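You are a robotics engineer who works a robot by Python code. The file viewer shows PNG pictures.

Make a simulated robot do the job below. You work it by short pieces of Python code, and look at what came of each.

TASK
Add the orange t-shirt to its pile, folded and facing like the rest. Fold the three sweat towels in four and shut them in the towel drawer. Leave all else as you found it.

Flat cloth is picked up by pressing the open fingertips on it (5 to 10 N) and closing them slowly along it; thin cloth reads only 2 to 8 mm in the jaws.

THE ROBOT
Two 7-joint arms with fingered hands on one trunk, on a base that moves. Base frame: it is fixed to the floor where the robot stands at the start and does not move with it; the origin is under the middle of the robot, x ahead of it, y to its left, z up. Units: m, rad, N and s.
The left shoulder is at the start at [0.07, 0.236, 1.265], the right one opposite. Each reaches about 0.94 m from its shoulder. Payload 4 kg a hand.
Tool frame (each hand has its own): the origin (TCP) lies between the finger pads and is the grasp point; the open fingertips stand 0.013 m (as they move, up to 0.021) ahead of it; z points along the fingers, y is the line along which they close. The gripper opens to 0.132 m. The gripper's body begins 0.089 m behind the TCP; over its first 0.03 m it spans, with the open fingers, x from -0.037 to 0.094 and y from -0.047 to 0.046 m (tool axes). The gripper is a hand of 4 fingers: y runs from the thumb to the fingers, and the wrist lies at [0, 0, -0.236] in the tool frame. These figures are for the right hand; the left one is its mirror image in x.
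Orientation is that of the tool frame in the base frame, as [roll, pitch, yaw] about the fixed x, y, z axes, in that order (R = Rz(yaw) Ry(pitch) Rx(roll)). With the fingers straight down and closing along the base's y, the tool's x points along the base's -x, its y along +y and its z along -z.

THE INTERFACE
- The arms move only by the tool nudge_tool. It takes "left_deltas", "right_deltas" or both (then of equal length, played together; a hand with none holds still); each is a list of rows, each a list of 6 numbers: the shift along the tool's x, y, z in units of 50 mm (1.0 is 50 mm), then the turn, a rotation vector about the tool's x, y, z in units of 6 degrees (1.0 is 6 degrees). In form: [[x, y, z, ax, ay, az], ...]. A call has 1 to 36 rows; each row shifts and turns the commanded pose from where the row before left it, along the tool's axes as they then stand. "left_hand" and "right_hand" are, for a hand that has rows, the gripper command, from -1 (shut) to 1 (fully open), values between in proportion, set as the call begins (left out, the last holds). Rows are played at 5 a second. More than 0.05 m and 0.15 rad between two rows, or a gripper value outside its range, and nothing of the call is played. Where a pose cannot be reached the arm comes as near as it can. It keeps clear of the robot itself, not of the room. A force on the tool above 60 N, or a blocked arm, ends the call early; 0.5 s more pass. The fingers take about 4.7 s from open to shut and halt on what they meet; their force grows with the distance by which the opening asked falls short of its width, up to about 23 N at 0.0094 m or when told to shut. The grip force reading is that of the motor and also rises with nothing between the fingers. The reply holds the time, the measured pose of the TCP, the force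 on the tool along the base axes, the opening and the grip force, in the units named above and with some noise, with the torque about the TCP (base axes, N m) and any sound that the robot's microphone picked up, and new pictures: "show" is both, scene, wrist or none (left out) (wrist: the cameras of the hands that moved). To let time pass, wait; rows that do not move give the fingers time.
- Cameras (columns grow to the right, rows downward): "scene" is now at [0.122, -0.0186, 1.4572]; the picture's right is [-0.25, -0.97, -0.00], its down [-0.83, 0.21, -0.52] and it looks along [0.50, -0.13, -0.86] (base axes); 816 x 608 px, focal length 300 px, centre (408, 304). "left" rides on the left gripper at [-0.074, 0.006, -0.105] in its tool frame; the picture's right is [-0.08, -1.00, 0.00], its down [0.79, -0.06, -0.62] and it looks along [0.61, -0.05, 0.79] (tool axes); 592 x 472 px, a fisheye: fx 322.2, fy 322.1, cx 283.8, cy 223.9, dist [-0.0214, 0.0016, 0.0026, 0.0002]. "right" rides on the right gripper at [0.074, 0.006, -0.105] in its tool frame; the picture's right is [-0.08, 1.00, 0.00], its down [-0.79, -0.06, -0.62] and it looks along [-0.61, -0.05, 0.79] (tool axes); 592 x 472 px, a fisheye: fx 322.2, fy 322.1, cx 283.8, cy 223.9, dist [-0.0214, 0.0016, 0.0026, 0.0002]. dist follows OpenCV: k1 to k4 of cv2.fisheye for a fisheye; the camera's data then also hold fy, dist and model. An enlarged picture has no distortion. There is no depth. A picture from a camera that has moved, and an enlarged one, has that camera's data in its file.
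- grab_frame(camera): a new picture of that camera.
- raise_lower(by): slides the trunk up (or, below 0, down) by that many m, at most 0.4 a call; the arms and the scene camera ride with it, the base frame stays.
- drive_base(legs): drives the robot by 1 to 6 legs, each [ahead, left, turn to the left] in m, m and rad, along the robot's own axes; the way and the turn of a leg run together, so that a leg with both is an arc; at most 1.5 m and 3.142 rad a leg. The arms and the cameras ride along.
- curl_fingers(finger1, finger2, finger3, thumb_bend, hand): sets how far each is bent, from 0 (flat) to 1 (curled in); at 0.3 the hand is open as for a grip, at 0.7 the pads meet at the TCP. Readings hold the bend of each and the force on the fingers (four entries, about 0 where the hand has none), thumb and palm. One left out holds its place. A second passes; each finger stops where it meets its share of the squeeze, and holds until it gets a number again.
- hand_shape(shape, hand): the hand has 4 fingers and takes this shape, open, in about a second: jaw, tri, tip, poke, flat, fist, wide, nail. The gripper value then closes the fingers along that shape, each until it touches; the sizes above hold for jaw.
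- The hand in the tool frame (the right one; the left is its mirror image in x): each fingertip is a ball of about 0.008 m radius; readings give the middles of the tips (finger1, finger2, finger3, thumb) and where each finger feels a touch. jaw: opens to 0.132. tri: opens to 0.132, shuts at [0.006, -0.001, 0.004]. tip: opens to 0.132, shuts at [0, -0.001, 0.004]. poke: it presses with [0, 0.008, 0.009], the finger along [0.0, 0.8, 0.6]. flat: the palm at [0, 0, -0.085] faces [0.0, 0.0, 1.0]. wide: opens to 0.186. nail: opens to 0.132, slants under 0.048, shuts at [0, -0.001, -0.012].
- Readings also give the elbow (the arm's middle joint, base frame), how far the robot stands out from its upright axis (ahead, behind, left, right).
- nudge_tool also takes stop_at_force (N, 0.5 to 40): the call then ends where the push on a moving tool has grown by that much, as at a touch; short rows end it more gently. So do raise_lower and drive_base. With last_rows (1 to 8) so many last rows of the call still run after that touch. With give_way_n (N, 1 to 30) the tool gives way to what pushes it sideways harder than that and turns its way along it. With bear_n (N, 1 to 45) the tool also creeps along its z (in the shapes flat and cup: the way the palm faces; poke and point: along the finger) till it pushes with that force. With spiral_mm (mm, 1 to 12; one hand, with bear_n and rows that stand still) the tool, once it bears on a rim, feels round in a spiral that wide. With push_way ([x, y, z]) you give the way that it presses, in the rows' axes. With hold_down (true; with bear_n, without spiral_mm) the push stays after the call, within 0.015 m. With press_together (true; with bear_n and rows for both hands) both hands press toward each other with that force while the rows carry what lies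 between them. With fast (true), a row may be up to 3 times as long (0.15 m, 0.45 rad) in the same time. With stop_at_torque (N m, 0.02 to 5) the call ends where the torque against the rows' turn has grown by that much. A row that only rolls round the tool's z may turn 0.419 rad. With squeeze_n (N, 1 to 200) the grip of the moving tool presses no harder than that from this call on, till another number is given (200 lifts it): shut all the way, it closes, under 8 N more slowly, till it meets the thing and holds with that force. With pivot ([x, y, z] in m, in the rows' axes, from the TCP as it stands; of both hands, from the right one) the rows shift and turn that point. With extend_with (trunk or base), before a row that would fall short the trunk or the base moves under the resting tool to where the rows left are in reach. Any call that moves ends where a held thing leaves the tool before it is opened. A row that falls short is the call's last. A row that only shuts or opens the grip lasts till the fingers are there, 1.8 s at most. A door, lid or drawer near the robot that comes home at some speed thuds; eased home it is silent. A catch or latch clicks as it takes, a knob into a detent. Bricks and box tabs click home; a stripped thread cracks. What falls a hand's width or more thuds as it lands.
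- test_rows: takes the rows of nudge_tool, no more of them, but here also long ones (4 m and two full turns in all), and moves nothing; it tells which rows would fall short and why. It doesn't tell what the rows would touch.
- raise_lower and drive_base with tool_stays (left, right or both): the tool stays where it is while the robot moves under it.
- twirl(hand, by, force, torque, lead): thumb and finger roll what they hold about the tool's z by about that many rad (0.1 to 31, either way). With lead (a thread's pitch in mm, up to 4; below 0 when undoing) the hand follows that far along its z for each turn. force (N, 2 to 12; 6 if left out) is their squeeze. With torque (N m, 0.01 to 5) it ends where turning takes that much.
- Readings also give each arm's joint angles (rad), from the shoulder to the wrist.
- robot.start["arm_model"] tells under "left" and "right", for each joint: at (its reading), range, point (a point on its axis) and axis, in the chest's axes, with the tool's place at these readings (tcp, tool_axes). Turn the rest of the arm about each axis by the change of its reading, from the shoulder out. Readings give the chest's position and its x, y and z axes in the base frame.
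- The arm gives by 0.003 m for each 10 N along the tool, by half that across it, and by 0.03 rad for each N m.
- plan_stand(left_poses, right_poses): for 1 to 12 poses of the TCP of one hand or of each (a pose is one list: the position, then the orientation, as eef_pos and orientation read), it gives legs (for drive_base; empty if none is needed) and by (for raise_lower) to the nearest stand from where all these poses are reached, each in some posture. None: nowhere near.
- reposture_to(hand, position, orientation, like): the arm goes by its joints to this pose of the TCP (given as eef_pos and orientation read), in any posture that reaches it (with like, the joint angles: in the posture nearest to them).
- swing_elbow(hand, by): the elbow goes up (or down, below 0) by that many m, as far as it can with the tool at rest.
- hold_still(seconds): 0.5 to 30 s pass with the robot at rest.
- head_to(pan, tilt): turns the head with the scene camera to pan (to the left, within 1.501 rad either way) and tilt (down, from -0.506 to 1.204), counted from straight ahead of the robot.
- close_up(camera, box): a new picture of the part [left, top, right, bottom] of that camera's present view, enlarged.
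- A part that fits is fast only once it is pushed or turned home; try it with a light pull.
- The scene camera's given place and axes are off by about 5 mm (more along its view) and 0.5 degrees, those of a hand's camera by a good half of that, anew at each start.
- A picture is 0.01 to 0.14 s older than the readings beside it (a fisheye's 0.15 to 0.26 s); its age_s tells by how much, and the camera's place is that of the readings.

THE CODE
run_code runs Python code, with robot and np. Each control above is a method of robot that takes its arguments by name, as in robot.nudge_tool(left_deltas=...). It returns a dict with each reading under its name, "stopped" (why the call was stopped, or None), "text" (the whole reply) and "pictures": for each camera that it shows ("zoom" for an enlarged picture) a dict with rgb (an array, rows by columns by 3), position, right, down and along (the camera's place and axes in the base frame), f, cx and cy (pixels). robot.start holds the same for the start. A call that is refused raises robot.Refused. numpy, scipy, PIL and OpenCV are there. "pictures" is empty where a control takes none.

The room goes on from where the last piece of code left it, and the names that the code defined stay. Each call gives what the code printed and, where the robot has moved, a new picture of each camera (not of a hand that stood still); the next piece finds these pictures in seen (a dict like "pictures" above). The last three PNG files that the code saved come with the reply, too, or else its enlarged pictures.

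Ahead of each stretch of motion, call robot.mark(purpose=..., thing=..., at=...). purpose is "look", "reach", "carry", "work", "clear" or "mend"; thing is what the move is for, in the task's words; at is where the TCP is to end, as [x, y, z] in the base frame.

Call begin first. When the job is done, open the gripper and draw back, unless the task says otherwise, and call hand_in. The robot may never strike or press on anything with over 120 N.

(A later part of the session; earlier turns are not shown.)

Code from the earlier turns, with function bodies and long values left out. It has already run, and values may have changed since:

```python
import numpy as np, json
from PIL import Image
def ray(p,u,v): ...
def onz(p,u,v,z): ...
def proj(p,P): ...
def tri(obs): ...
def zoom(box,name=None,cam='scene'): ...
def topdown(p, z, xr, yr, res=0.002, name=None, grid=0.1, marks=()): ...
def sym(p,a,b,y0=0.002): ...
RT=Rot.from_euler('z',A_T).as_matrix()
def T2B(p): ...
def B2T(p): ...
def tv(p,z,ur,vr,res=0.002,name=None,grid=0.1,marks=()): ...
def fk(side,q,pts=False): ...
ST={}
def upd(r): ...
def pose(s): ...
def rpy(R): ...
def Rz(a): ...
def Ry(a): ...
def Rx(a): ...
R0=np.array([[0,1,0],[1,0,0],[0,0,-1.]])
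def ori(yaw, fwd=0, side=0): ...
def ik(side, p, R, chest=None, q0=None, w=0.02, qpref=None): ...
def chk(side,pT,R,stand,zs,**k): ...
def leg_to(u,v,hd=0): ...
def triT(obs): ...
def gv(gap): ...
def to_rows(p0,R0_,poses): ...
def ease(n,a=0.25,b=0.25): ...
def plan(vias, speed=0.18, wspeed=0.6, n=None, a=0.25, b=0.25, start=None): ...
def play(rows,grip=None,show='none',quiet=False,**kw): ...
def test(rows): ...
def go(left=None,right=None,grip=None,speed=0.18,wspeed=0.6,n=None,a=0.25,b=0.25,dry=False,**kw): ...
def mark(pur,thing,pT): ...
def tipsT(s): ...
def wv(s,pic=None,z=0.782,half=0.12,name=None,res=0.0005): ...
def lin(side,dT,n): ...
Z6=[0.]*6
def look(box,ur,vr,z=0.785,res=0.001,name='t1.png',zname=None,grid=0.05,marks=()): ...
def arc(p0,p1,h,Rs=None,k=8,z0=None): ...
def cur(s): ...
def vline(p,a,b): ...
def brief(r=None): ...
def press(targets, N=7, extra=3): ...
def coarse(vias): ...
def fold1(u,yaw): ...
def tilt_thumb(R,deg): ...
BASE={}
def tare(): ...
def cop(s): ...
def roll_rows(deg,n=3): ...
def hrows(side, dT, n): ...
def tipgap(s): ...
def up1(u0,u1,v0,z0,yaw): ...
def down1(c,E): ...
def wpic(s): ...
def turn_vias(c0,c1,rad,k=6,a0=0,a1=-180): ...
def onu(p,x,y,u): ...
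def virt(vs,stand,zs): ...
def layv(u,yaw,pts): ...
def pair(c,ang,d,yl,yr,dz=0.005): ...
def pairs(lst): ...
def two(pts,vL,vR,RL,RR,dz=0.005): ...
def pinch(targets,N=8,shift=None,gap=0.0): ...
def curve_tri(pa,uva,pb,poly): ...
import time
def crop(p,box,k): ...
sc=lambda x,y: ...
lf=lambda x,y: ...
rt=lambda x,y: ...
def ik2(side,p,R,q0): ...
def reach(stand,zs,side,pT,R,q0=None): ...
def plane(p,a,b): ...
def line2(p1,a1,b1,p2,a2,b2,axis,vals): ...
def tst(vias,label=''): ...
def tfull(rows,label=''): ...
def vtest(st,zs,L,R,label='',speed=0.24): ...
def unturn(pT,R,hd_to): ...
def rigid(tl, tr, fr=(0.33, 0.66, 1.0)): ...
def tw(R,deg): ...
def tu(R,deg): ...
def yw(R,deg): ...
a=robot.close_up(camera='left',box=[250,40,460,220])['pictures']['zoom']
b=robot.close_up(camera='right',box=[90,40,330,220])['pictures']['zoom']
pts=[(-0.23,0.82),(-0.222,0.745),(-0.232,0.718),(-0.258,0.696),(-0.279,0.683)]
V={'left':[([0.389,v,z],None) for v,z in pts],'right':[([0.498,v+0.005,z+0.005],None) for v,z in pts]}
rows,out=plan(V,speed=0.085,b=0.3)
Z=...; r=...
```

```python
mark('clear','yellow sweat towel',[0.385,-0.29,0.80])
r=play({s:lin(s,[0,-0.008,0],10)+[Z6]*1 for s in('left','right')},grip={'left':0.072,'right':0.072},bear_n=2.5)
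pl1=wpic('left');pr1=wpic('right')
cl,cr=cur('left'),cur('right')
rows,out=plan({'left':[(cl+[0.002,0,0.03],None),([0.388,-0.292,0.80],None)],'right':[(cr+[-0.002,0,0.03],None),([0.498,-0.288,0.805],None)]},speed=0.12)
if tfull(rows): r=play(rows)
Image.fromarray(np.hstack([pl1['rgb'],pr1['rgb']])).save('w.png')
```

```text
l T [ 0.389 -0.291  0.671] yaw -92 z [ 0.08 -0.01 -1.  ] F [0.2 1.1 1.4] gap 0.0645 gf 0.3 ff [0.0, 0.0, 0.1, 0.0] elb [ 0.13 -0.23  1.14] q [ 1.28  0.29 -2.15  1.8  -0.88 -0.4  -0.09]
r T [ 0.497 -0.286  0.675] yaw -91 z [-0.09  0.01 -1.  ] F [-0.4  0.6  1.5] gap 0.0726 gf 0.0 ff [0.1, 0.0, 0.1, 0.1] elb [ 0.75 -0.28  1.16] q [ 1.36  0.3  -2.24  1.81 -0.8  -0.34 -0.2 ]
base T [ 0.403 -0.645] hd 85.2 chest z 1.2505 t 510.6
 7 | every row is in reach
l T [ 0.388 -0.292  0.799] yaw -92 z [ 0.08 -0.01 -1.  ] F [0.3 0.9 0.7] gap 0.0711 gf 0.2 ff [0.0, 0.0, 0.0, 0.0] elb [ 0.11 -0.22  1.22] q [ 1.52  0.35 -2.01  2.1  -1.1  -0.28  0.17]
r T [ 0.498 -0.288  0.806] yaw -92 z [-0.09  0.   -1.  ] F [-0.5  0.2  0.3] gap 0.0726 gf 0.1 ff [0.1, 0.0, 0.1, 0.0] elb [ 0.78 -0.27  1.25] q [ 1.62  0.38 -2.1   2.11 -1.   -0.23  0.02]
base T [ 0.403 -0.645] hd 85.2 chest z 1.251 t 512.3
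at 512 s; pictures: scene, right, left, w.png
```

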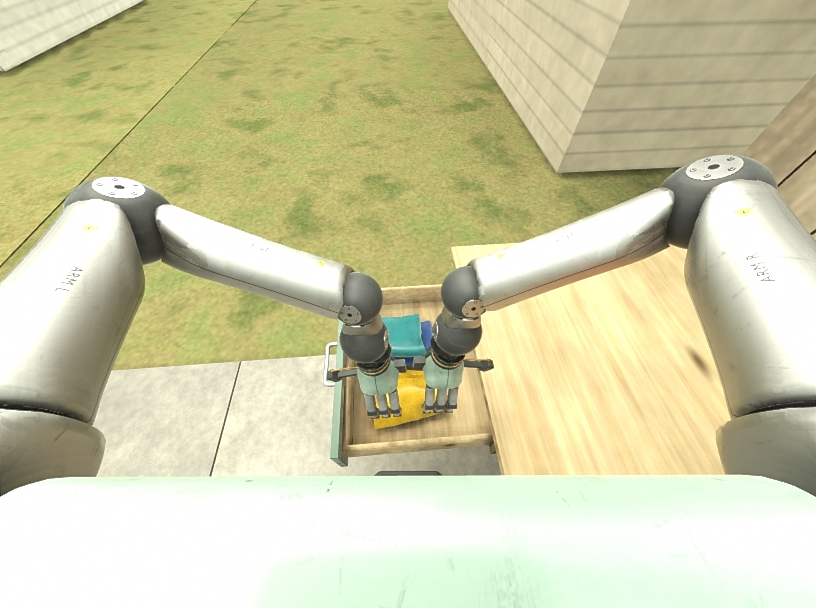

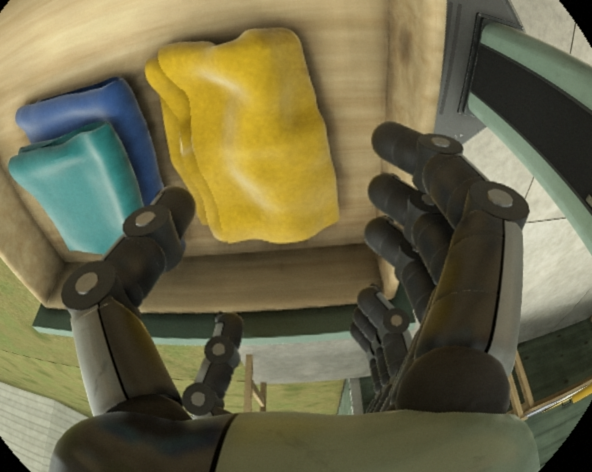

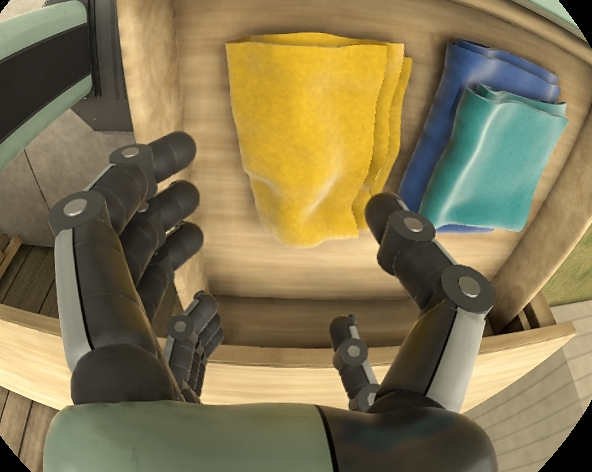

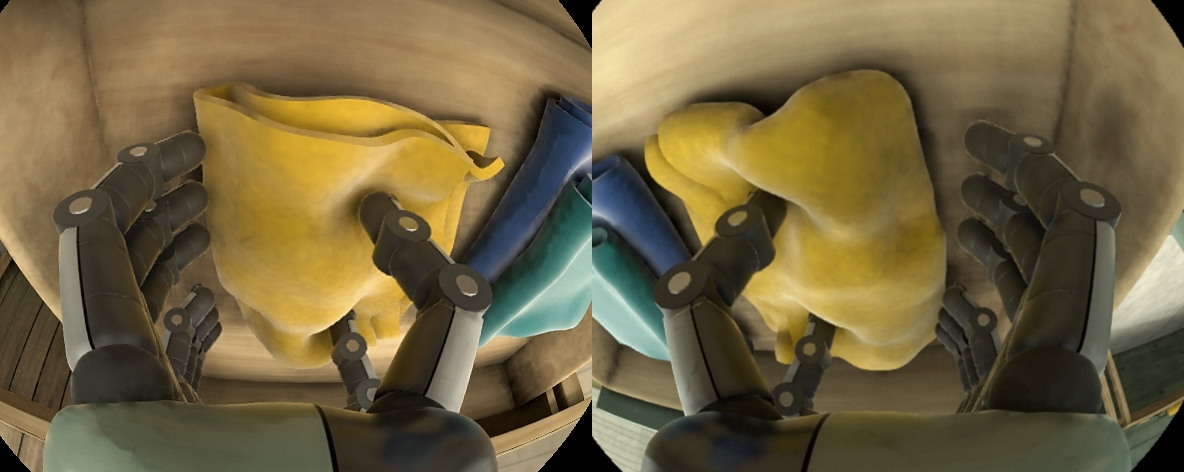

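```python
time.sleep(1.0)
a=robot.close_up(camera='left',box=[200,20,440,260])['pictures']['zoom'];b=robot.close_up(camera='right',box=[125,15,365,255])['pictures']['zoom']; Image.fromarray(np.hstack([a['rgb'],b['rgb']])).save('w.png')
Z=zoom([350,350,470,440],'z.png')
A_=tv(a,0.665,(0.3,0.6),(-0.39,-0.13),0.0005,'t1.png',0.05);B_=tv(b,0.67,(0.3,0.6),(-0.39,-0.13),0.0005,'t2.png',0.05)
Image.fromarray(np.hstack([np.array(Image.open('t1.png')),np.array(Image.open('t2.png'))])).save('t3.png')
Image.open('w.png').save('w.png');Image.open('z.png').save('z.png')
```

```text
at 512 s; pictures: t3.png, w.png, z.png
```

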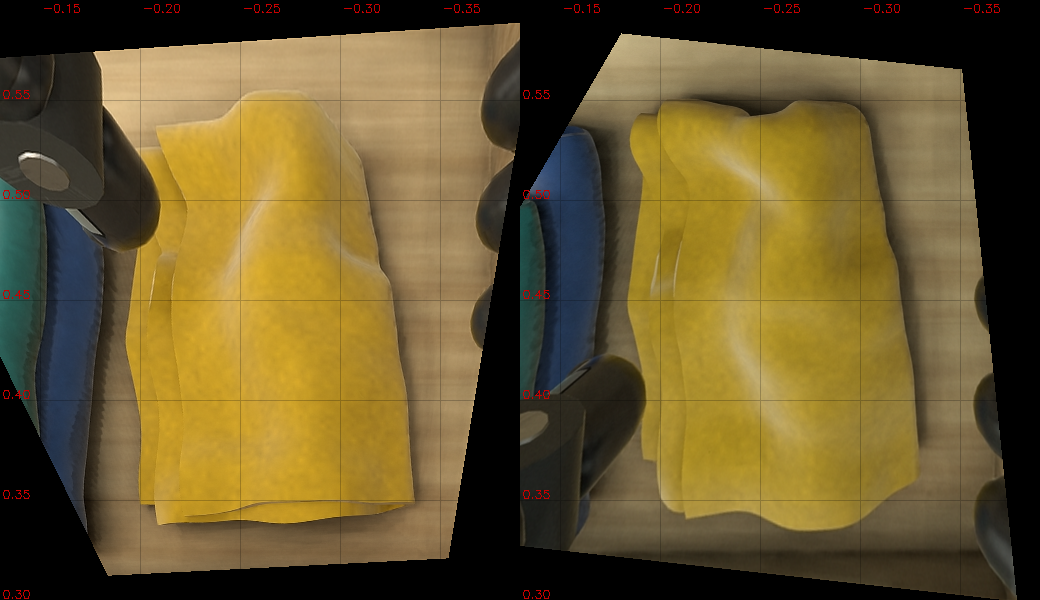

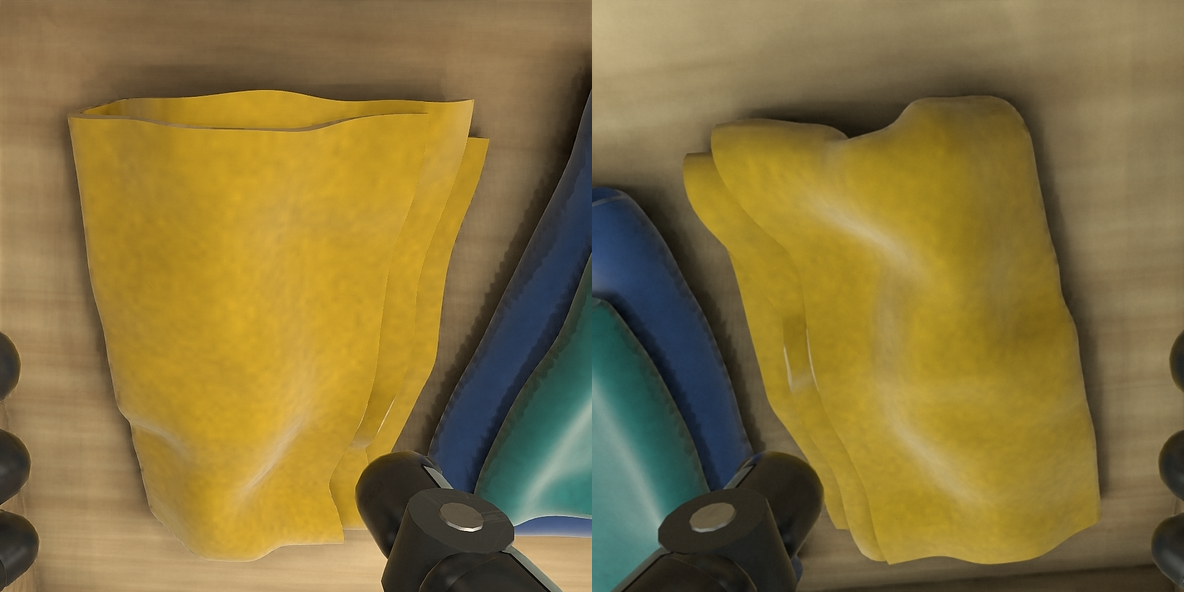

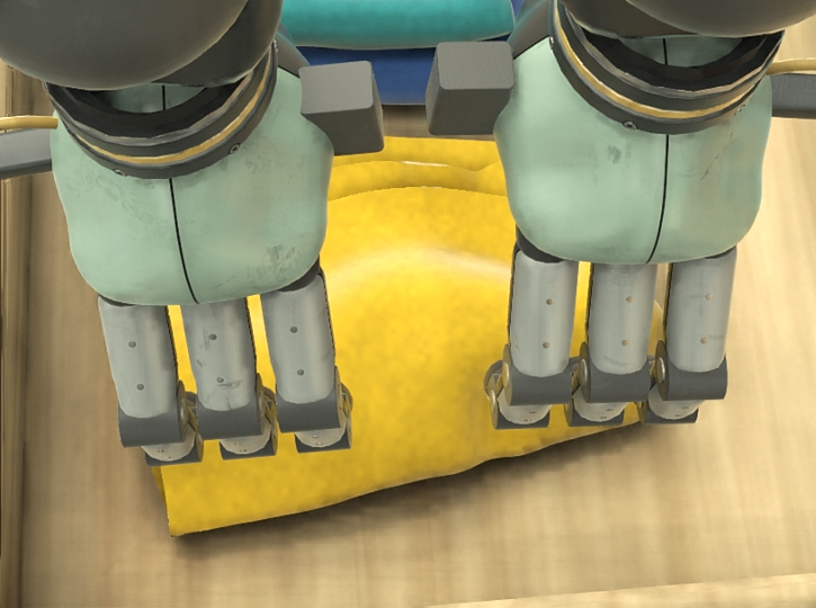

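```python
mark('work','yellow sweat towel',[0.508,-0.267,0.675])
V={'left':[([0.42,-0.285,0.80],ori(-92,2)),([0.495,-0.27,0.77],ori(-92,0)),([0.508,-0.267,0.715],ori(-92,0))],
   'right':[([0.55,-0.30,0.87],ori(266,-3)),([0.68,-0.35,0.915],ori(264,0)),([0.74,-0.38,0.92],ori(262,0))]}
rows,out=plan(V,speed=0.17)
if tfull(rows):
    r=play(rows,grip={'left':0.022})
    pl=wpic('left'); wv('left',pl,z=0.68,half=0.1)
```

```text
12 | right hand would fall short: row 9, 10, 11 (row 9: joint 4, 5 at its end (1 is at the shoulder); short by 0.022 m and 0.017 rad; the last pose is in reach with the trunk moved by 0.05 m; with extend_with the robot looks for a place from which the rows are in reach)
at 512 s; pictures: scene
```

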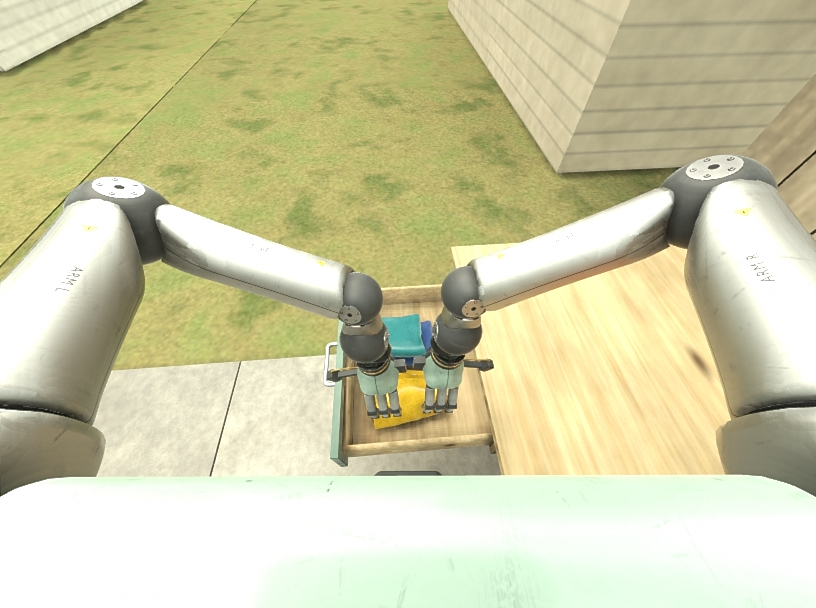

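```python
V={'left':[([0.42,-0.285,0.80],ori(-92,2)),([0.495,-0.27,0.77],ori(-92,0)),([0.508,-0.267,0.715],ori(-92,0))],
   'right':[([0.55,-0.285,0.865],ori(267,-3)),([0.69,-0.275,0.90],ori(266,0)),([0.76,-0.27,0.90],ori(265,0))]}
rows,out=plan(V,speed=0.17)
if tfull(rows):
    r=play(rows,grip={'left':0.022})
    pl=wpic('left'); wv('left',pl,z=0.68,half=0.1)
```

```text
12 | every row is in reach
l T [ 0.509 -0.268  0.715] yaw -92 z [ 0.01 -0.   -1.  ] F [0.2 1.  0.9] gap 0.0229 gf 0.1 ff [0.0, 0.0, 0.0, 0.0] elb [ 0.26 -0.23  1.16] q [ 1.35 -0.08 -2.05  1.52 -1.09 -0.2   0.08]
r T [ 0.761 -0.269  0.899] yaw -95 z [-0. -0. -1.] F [-0.5  0.1  0.7] gap 0.0726 gf 0.0 ff [0.1, 0.0, 0.0, 0.0] elb [ 0.96 -0.45  1.31] q [ 2.01  1.09 -2.25  2.19 -1.23  0.   -0.54]
base T [ 0.403 -0.645] hd 85.2 chest z 1.2504 t 515.3
at 515 s; pictures: scene, right, left, left_td.png
```

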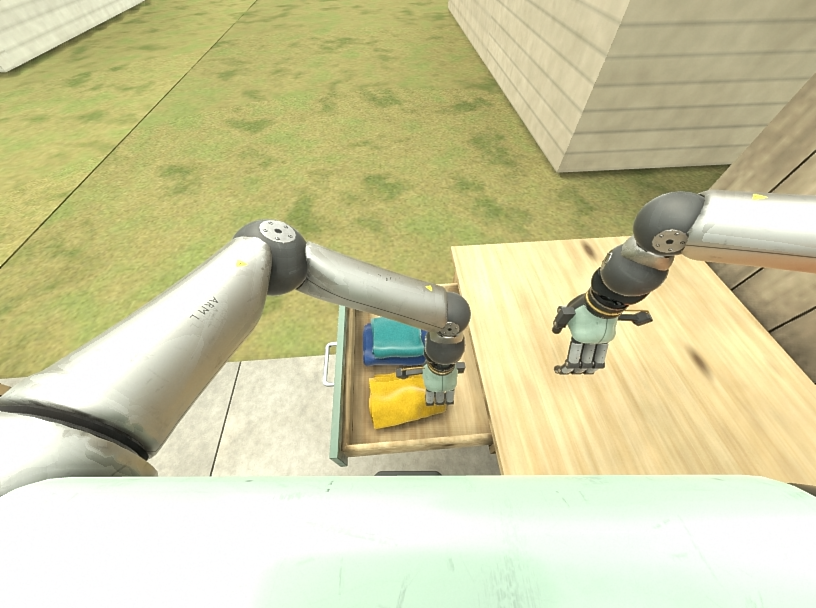

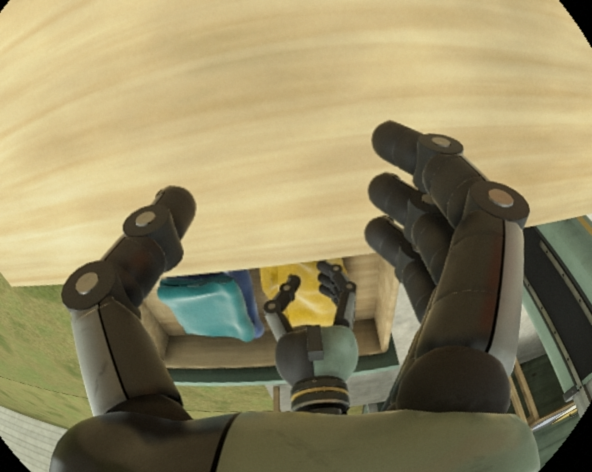

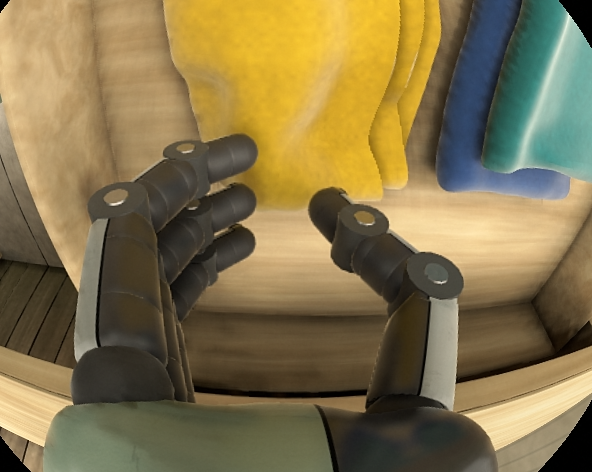

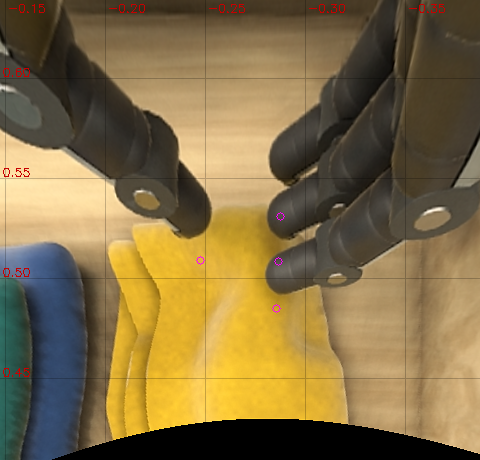

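```python
tare()
r=press({'left':[0.504,-0.268,0.682]},N=4.5); print(cop('left'))
r=play({'left':lin('left',[0,-0.011,0],7)+[Z6]},grip={'left':0.054},bear_n=4)
pl1=wpic('left')
c=cur('left')
mark('clear','yellow sweat towel',[0.44,-0.25,0.83])
rows,out=plan({'left':[(c+[0,0,0.035],None),([0.485,-0.27,0.77],None),([0.43,-0.25,0.835],None)]},speed=0.14)
if tfull(rows): r=play(rows)
Z=zoom([330,290,510,450],'z.png'); Image.fromarray(pl1['rgb']).save('w.png')
```

```text
l T [ 0.505 -0.268  0.682] yaw -92 z [ 0.01 -0.   -1.  ] F [0.6 0.6 3.2] gap 0.0213 gf 0.1 ff [0.0, 0.0, 0.0, 0.1] elb [ 0.26 -0.24  1.14] q [ 1.29 -0.09 -2.1   1.45 -1.03 -0.22  0.02]
r T [ 0.761 -0.269  0.899] yaw -95 z [ 0. -0. -1.] F [-0.5  0.1  0.6] gap 0.0726 gf 0.1 ff [0.1, 0.0, 0.0, 0.0] elb [ 0.96 -0.45  1.31] q [ 2.01  1.09 -2.25  2.19 -1.23  0.   -0.53]
base T [ 0.403 -0.645] hd 85.2 chest z 1.2504 t 517.8
(-0.0033935061547386573, 0.011052714209348582, 2.2968129837537097)
l T [ 0.505 -0.279  0.677] yaw -92 z [ 0.01 -0.   -1.  ] F [0.1 1.1 1.2] gap 0.0469 gf 0.5 ff [0.0, 0.1, 0.0, 0.0] elb [ 0.26 -0.24  1.14] q [ 1.28 -0.09 -2.1   1.46 -1.03 -0.24  0.04]
r T [ 0.761 -0.269  0.898] yaw -95 z [ 0. -0. -1.] F [-0.6  0.1  0.6] gap 0.0726 gf 0.1 ff [0.0, 0.0, 0.1, 0.0] elb [ 0.96 -0.45  1.31] q [ 2.01  1.09 -2.25  2.19 -1.23  0.   -0.53]
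base T [ 0.403 -0.645] hd 85.2 chest z 1.2504 t 519.9
 9 | every row is in reach
l T [ 0.43  -0.25   0.836] yaw -92 z [ 0.  0. -1.] F [0.3 0.8 0.8] gap 0.0543 gf 0.1 ff [0.0, 0.0, 0.0, 0.1] elb [ 0.17 -0.21  1.24] q [ 1.6   0.2  -1.91  1.92 -1.24 -0.1   0.18]
r T [ 0.761 -0.27   0.899] yaw -95 z [-0. -0. -1.] F [-0.5  0.3  0.4] gap 0.0726 gf 0.0 ff [0.0, 0.0, 0.0, 0.0] elb [ 0.96 -0.45  1.31] q [ 2.02  1.09 -2.25  2.2  -1.24  0.01 -0.53]
base T [ 0.403 -0.645] hd 85.2 chest z 1.246 t 522.1
at 522 s; pictures: scene, left, z.png, w.png
```

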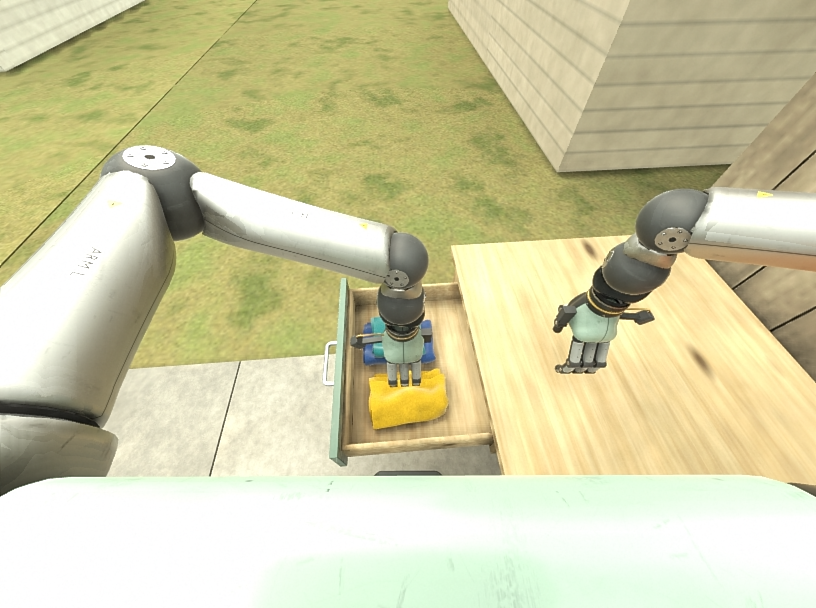

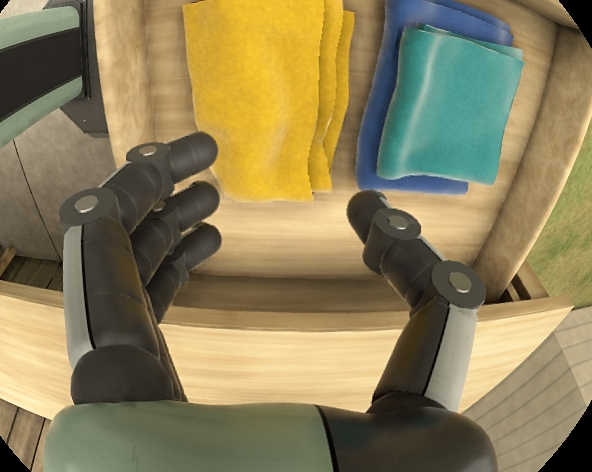

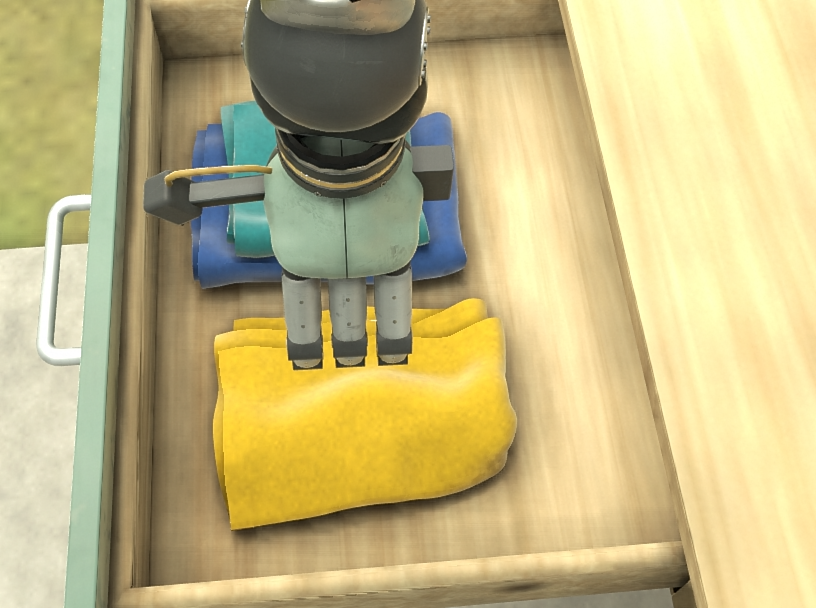

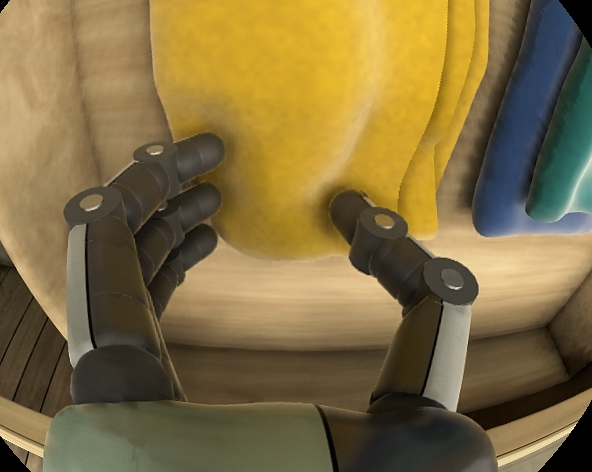

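```python
p,Z=look(None,(0.3,0.6),(-0.39,-0.13),z=0.665,res=0.0005,zname='z.png')
a=robot.close_up(camera='left',box=[160,0,380,220])['pictures']['zoom']; Image.fromarray(a['rgb']).save('w.png')
tv(a,0.665,(0.3,0.6),(-0.39,-0.13),0.0005,'t2.png',0.05)
Image.fromarray(np.hstack([np.array(Image.open('t1.png')),np.array(Image.open('t2.png'))])).save('t3.png')
Image.open('w.png').save('w.png');Image.open('z.png').save('z.png')
```

```text
at 522 s; pictures: t3.png, w.png, z.png
```

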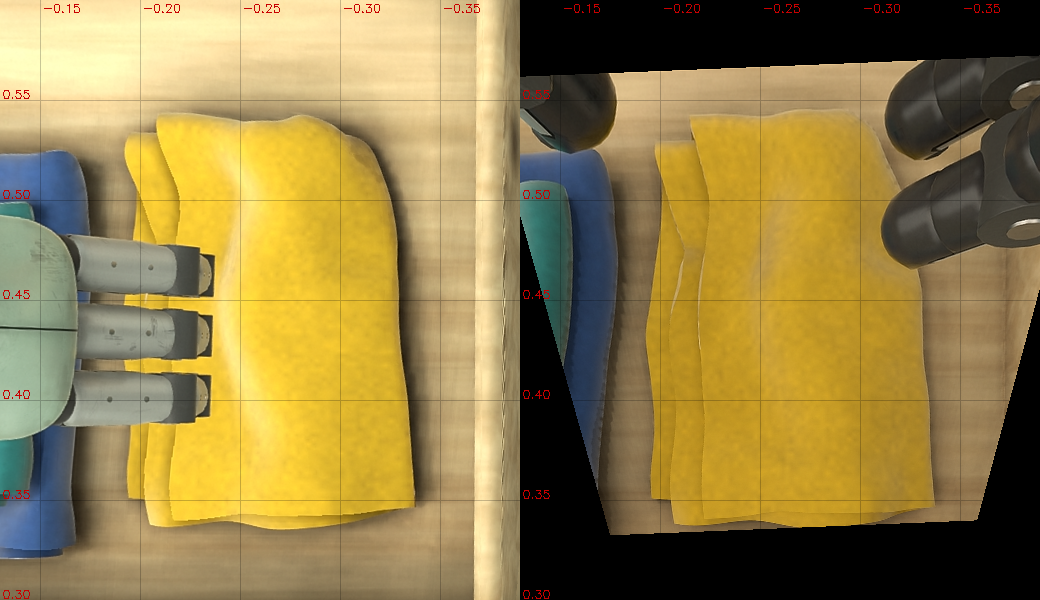

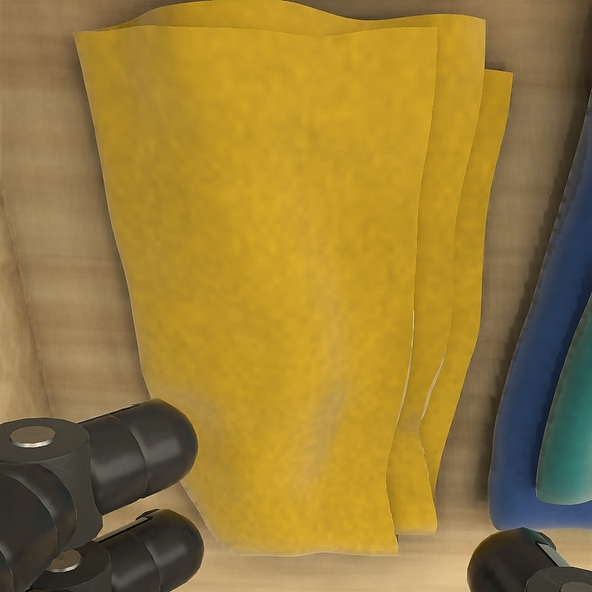

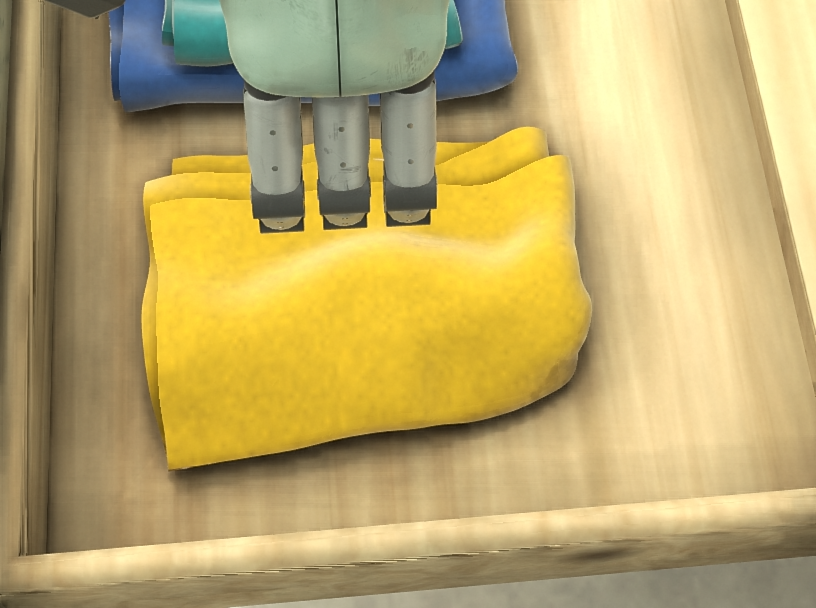

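```python
from scipy.ndimage import gaussian_filter, uniform_filter
print(triT([(Z,168,469),(a,75,32)]),triT([(Z,150,205),(a,436,28)]),triT([(Z,565,157),(a,397,552)]),triT([(Z,173,160),(a,512,72)]))
a1=robot.close_up(camera='left',box=[170,60,340,230])['pictures']['zoom']
Z1=zoom([362,365,452,432],None)
def hp(im):
    g=im[...,:2].astype(float).mean(2); return gaussian_filter(g,1.0)-gaussian_filter(g,5)
# the two cameras differ by a few mm: allow a small shift, read height from the u-parallax
ur,vr=(0.33,0.56),(-0.35,-0.18)
res={}
for z in np.arange(0.645,0.72,0.003):
    A=hp(tv([a,a1],z,ur,vr,0.0005,None,0));B=hp(tv(Z1,z,ur,vr,0.0005,None,0))
    best=None
    for du in range(-4,5,2):
        for dv in range(-10,11,2):
            Bs=np.roll(B,(du,dv),(0,1)); n=uniform_filter(A*Bs,41)/np.sqrt(uniform_filter(A*A,41)*uniform_filter(Bs*Bs,41)+1e-6)
            best=n if best is None else np.maximum(best,n)
    res[z]=best
zs_=np.array(list(res));C=np.array([res[z] for z in zs_]);H=zs_[C.argmax(0)];Q=C.max(0)
for u in (0.52,0.49,0.46,0.43,0.40,0.37):
    i=int((ur[1]-u)/0.0005); print(u,' '.join('%.3f(%.1f)'%(H[i,int((vr[1]-v)/0.0005)],Q[i,int((vr[1]-v)/0.0005)]) for v in(-0.23,-0.25,-0.27,-0.29,-0.31)))
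b=robot.close_up(camera='right',box=[240,240,400,350])['pictures']['zoom']; Image.fromarray(b['rgb']).save('w.png')
```

```text
(array([ 0.3467, -0.3368,  0.6643]), array([0., 0.])) (array([ 0.3422, -0.2243,  0.6848]), array([0.0001, 0.0001])) (array([ 0.5399, -0.2133,  0.6687]), array([0.0025, 0.0025])) (array([ 0.3515, -0.1963,  0.6681]), array([0.0005, 0.0005]))
0.52 0.675(0.7) 0.681(0.5) 0.684(0.7) 0.681(0.5) 0.654(0.8)
0.49 0.669(0.6) 0.669(0.4) 0.684(0.6) 0.681(0.6) 0.645(0.5)
0.46 0.657(0.4) 0.708(0.3) 0.684(0.8) 0.684(0.7) 0.663(0.5)
0.43 0.645(0.4) 0.645(0.2) 0.690(0.8) 0.678(0.8) 0.675(0.8)
0.4 0.717(0.2) 0.711(0.3) 0.690(0.5) 0.681(0.6) 0.684(0.4)
0.37 0.675(0.8) 0.666(0.8) 0.693(0.6) 0.678(0.9) 0.669(0.6)
at 522 s; pictures: w.png
```

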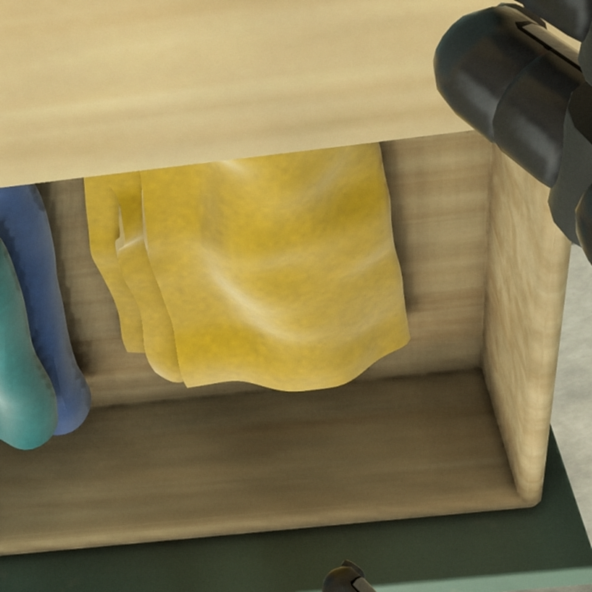

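```python
mark('look','yellow sweat towel',[0.352,-0.285,0.772])
rows,out=plan({'left':[([0.352,-0.285,0.772],ori(-92,25))]},speed=0.13)
if tfull(rows):
    r=play(rows)
    pl=wpic('left'); c=proj(pl,np.array([T2B([0.345,-0.27,0.665])]))[0]; print(c)
    a=robot.close_up(camera='left',box=[int(c[0]-150),0,int(c[0]+150),230])['pictures']['zoom']; Image.fromarray(a['rgb']).resize((1184,int(a['rgb'].shape[0]*1184/a['rgb'].shape[1])),Image.LANCZOS).save('w.png')
```

```text
6 | every row is in reach
l T [ 0.352 -0.285  0.772] yaw -92 z [ 0.42 -0.   -0.91] F [0.5 0.6 1. ] gap 0.0543 gf 0.1 ff [0.1, 0.1, 0.0, 0.1] elb [-0.04 -0.3   1.17] q [ 1.34  0.83 -2.02  2.16 -0.67 -0.32 -0.45]
r T [ 0.761 -0.269  0.899] yaw -95 z [ 0. -0. -1.] F [-0.4  0.2  0.3] gap 0.0726 gf 0.1 ff [0.0, 0.0, 0.1, 0.1] elb [ 0.96 -0.45  1.31] q [ 2.02  1.09 -2.25  2.2  -1.24  0.01 -0.54]
base T [ 0.403 -0.645] hd 85.2 chest z 1.2461 t 523.8
[311.63425043  49.18181941]
at 524 s; pictures: scene, left, w.png
```

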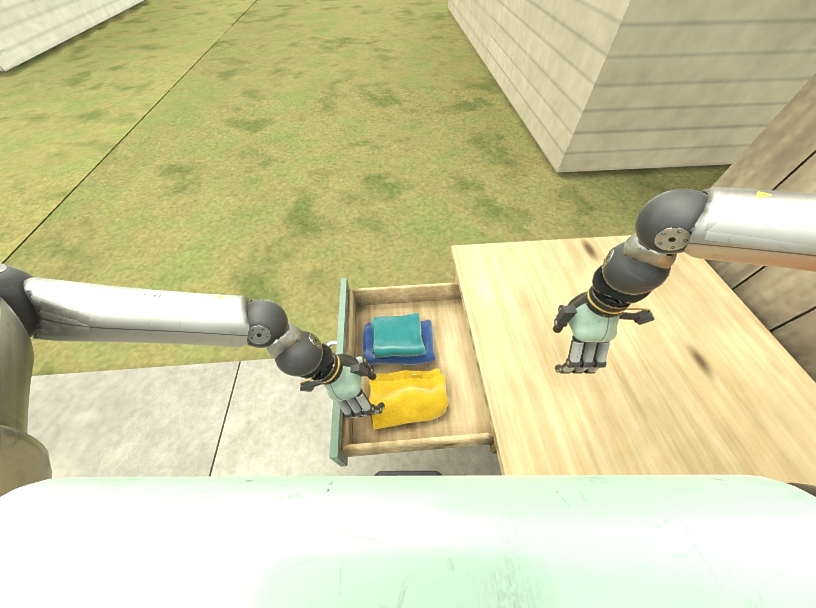

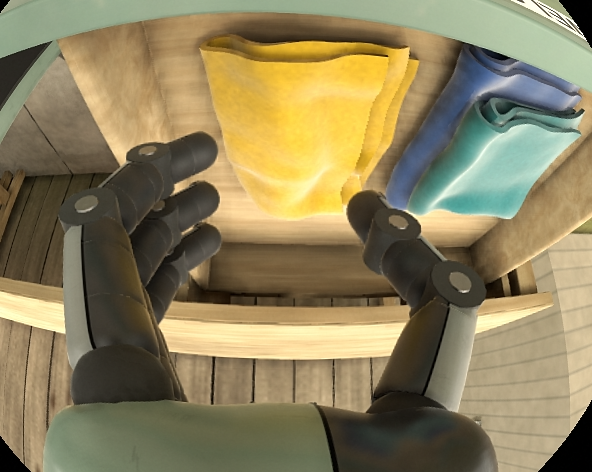

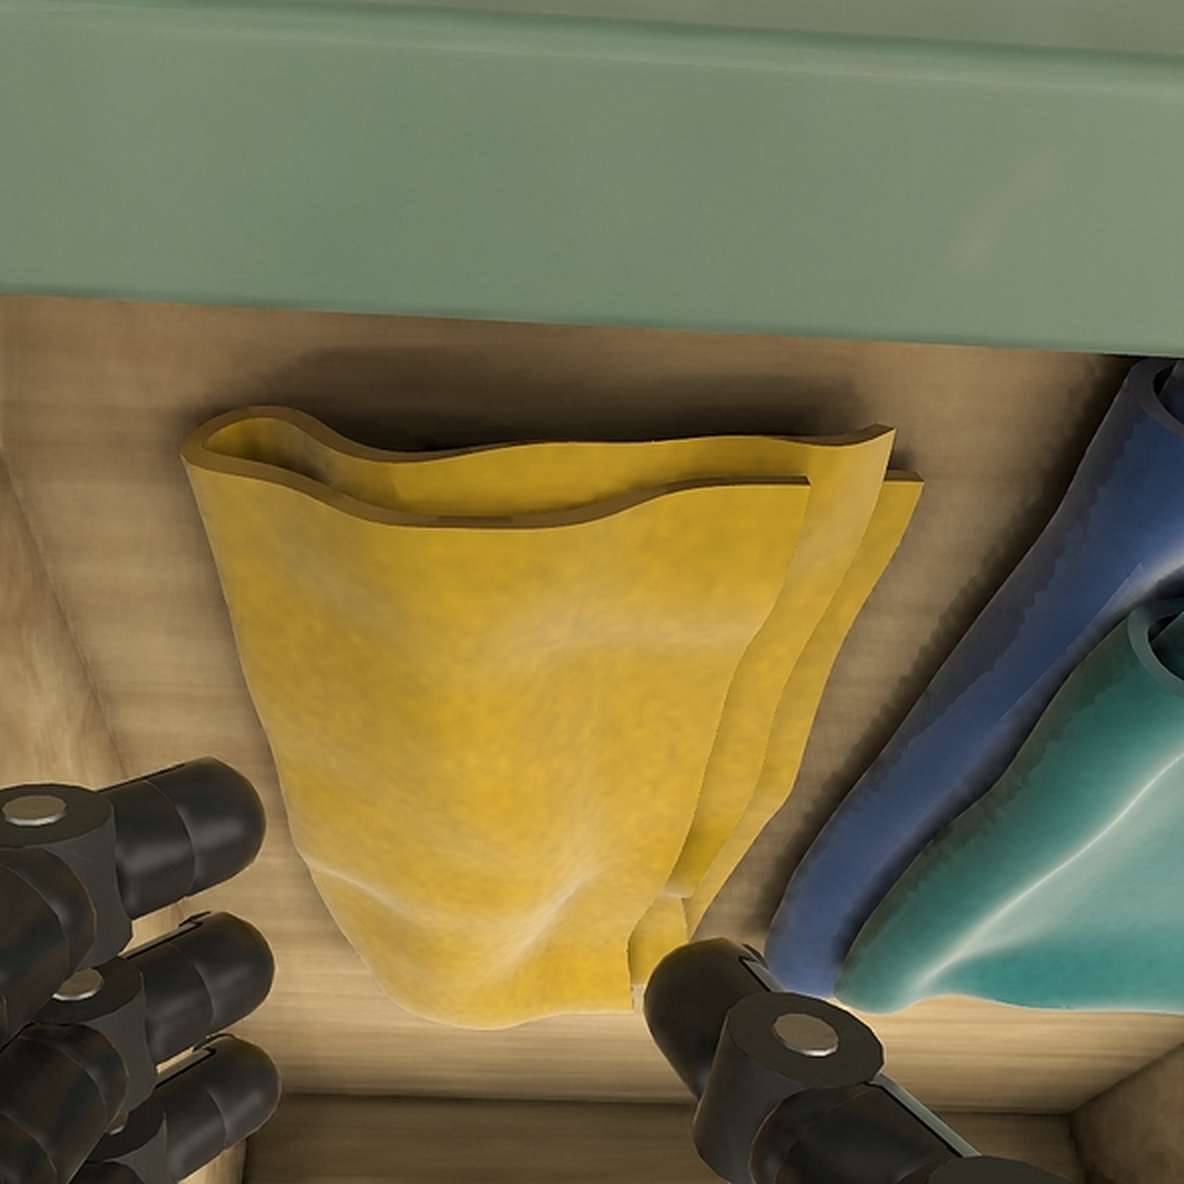

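```python
print('top layer',[onu(a,x/2,y/2,0.343).round(3).tolist() for x,y in [(185,455),(300,480),(400,522),(500,525),(600,510),(700,483),(808,482)]])
print('2nd layer',[onu(a,x/2,y/2,u).round(3).tolist() for x,y,u in [(270,410,0.344),(400,457,0.339),(500,447,0.336),(600,442,0.338),(740,437,0.34),(890,428,0.338)]])
print('3rd corner',onu(a,922/2,474/2,0.351).round(3))
print('floor/wall line', [B2T(onz(pl,*xy,z)).round(3).tolist() for z in (0.64,0.65) for xy in [(148,40),(172,125)]])
Wy1=pl;Ay1=a
```

```text
top layer [[0.343, -0.336, 0.667], [0.343, -0.315, 0.673], [0.343, -0.297, 0.684], [0.343, -0.279, 0.683], [0.343, -0.262, 0.678], [0.343, -0.243, 0.669], [0.343, -0.223, 0.667]]
2nd layer [[0.344, -0.323, 0.651], [0.339, -0.297, 0.672], [0.336, -0.28, 0.672], [0.338, -0.262, 0.666], [0.34, -0.235, 0.659], [0.338, -0.208, 0.658]]
3rd corner [ 0.351 -0.194  0.649]
floor/wall line [[0.349, -0.382, 0.64], [0.439, -0.383, 0.64], [0.343, -0.377, 0.65], [0.429, -0.379, 0.65]]
at 524 s; pictures: none, as the robot has not moved
```

```python
mark('mend','yellow sweat towel',[0.525,-0.265,0.685])
rows,out=plan({'left':[([0.425,-0.27,0.745],ori(-91,5)),([0.45,-0.265,0.695],ori(-90,0))]},speed=0.12)
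if tfull(rows):
    r=play(rows,quiet=True); tare()
    r=play({'left':[Z6]*3},bear_n=3.5)
    print(cop('left'))
```

```text
8 | every row is in reach
l T [ 0.451 -0.265  0.694] yaw -90 z [ 0.01 -0.   -1.  ] F [0.2 0.9 1. ] gap 0.0543 gf 0.1 ff [0.1, 0.0, 0.0, 0.0] elb [ 0.2  -0.23  1.14] q [ 1.29  0.09 -2.03  1.62 -1.09 -0.3   0.03]
r T [ 0.761 -0.269  0.898] yaw -95 z [-0. -0. -1.] F [-0.5  0.3  0.5] gap 0.0726 gf 0.0 ff [0.1, 0.0, 0.1, 0.0] elb [ 0.96 -0.45  1.31] q [ 2.02  1.09 -2.25  2.2  -1.24  0.01 -0.53]
base T [ 0.403 -0.645] hd 85.2 chest z 1.2462 t 526.5
(33.932304897522144, 30.154348040623198, 0.00083401584361)
at 527 s; pictures: scene, left
```

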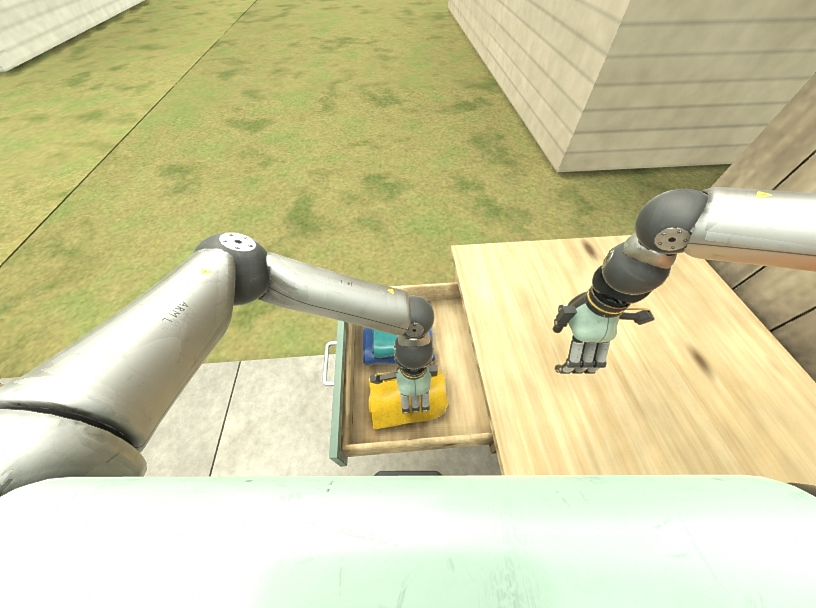

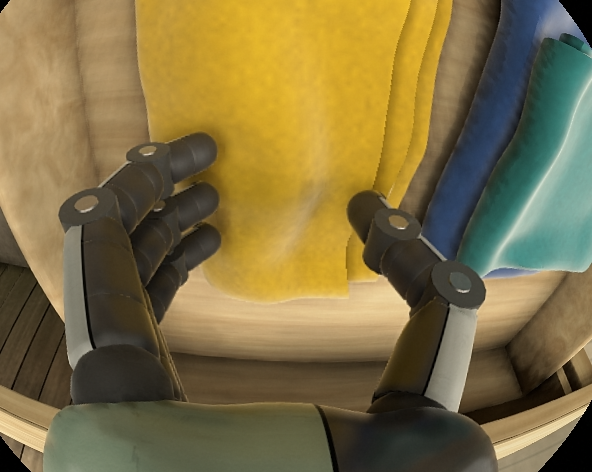

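```python
r=play({'left':lin('left',[0,0,-0.024],6)},stop_at_force=1.5)
print(cop('left'))
n=8; e=np.diff(np.r_[0,ease(n,0.3,0.3)])
R_=pose('left')[1]; rows={'left':[list(R_.T@T2B([0.075*x,0,0])/0.05)+[0,0,0] for x in e]}
if ST['left_contact_force'][2]-BASE['left'][0][2]>0.8:
    r=play(rows,bear_n=3.5)
```

```text
STOPPED: stopped in row 6 (left hand): the force on the tool changed by as much as was asked; the commanded pose now lies on the row's line, as far along as the tool got
| stopped in row 6 (left hand): the force on the tool changed by as much as was asked; the commanded pose now lies on the row's line, as far along as the tool got
l T [ 0.451 -0.264  0.677] yaw -90 z [ 0.01 -0.   -1.  ] F [0.4 0.8 1.9] gap 0.0543 gf 0.1 ff [0.1, 0.0, 0.1, 0.0] elb [ 0.2  -0.23  1.13] q [ 1.26  0.09 -2.04  1.57 -1.06 -0.31 -0.01]
r T [ 0.761 -0.269  0.898] yaw -95 z [-0. -0. -1.] F [-0.5  0.3  0.5] gap 0.0726 gf 0.1 ff [0.1, 0.0, 0.0, 0.1] elb [ 0.96 -0.45  1.31] q [ 2.02  1.09 -2.25  2.2  -1.24  0.01 -0.53]
base T [ 0.403 -0.645] hd 85.2 chest z 1.2461 t 528.3
(0.013402618759100001, 0.057755330409943934, 0.8994408849300284)
l T [ 0.526 -0.265  0.674] yaw -90 z [ 0.01 -0.   -1.  ] F [-0.5  1.   1.6] gap 0.0543 gf 0.1 ff [0.0, 0.0, 0.0, 0.0] elb [ 0.27 -0.25  1.12] q [ 1.22 -0.12 -2.01  1.34 -1.1  -0.25 -0.01]
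r T [ 0.761 -0.269  0.898] yaw -95 z [ 0. -0. -1.] F [-0.6  0.3  0.6] gap 0.0726 gf 0.0 ff [0.0, 0.1, 0.1, 0.1] elb [ 0.96 -0.45  1.31] q [ 2.02  1.09 -2.25  2.2  -1.24  0.01 -0.53]
base T [ 0.403 -0.645] hd 85.2 chest z 1.2462 t 530.4
at 531 s; pictures: scene, left
```

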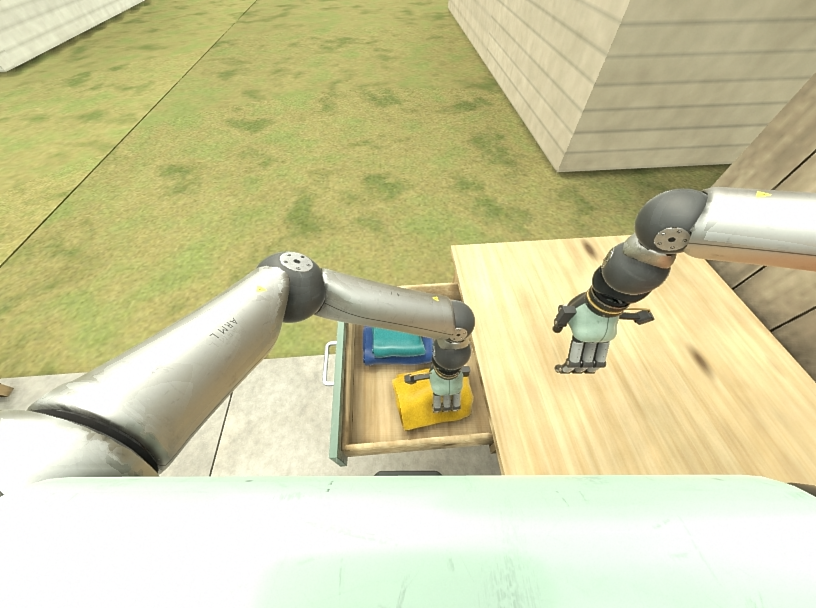

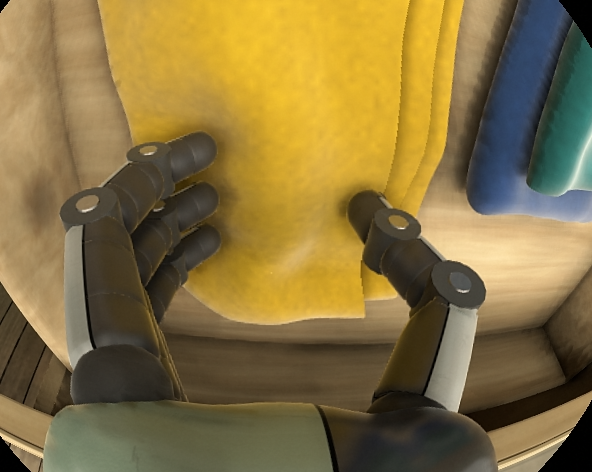

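```python
def oriS(yaw,lean): return RT@Rz(yaw)@Ry(-lean)@R0   # lean along the closing direction (fingers side)
mark('mend','yellow sweat towel',[0.39,-0.28,0.735])
V={'left':[([0.52,-0.265,0.715],None),([0.45,-0.272,0.765],ori(-50,10)),([0.39,-0.28,0.735],oriS(8,28))]}
rows,out=plan(V,speed=0.14,wspeed=0.7)
if tfull(rows):
    r=play(rows,grip={'left':0.038})
    pl=wpic('left'); a=robot.close_up(camera='left',box=[170,60,440,300])['pictures']['zoom']; Image.fromarray(a['rgb']).save('w.png')
    p,Z=look(None,(0.35,0.65),(-0.39,-0.13),z=0.665,res=0.0005,zname='z.png')
```

```text
19 | every row is in reach
l T [ 0.39  -0.28   0.734] yaw 8 z [ 0.46  0.07 -0.88] F [0.5 0.8 1. ] gap 0.0376 gf 0.0 ff [0.0, 0.1, 0.0, 0.1] elb [-0.03 -0.33  1.09] q [ 0.95  0.8  -1.68  2.06 -0.7  -0.48  1.09]
r T [ 0.761 -0.269  0.899] yaw -95 z [ 0. -0. -1.] F [-0.5  0.4  0.7] gap 0.0726 gf 0.0 ff [0.0, 0.0, 0.1, 0.1] elb [ 0.96 -0.45  1.31] q [ 2.02  1.09 -2.25  2.2  -1.24  0.01 -0.54]
base T [ 0.403 -0.645] hd 85.2 chest z 1.246 t 534.7
at 535 s; pictures: scene, left, w.png, z.png, t1.png
```

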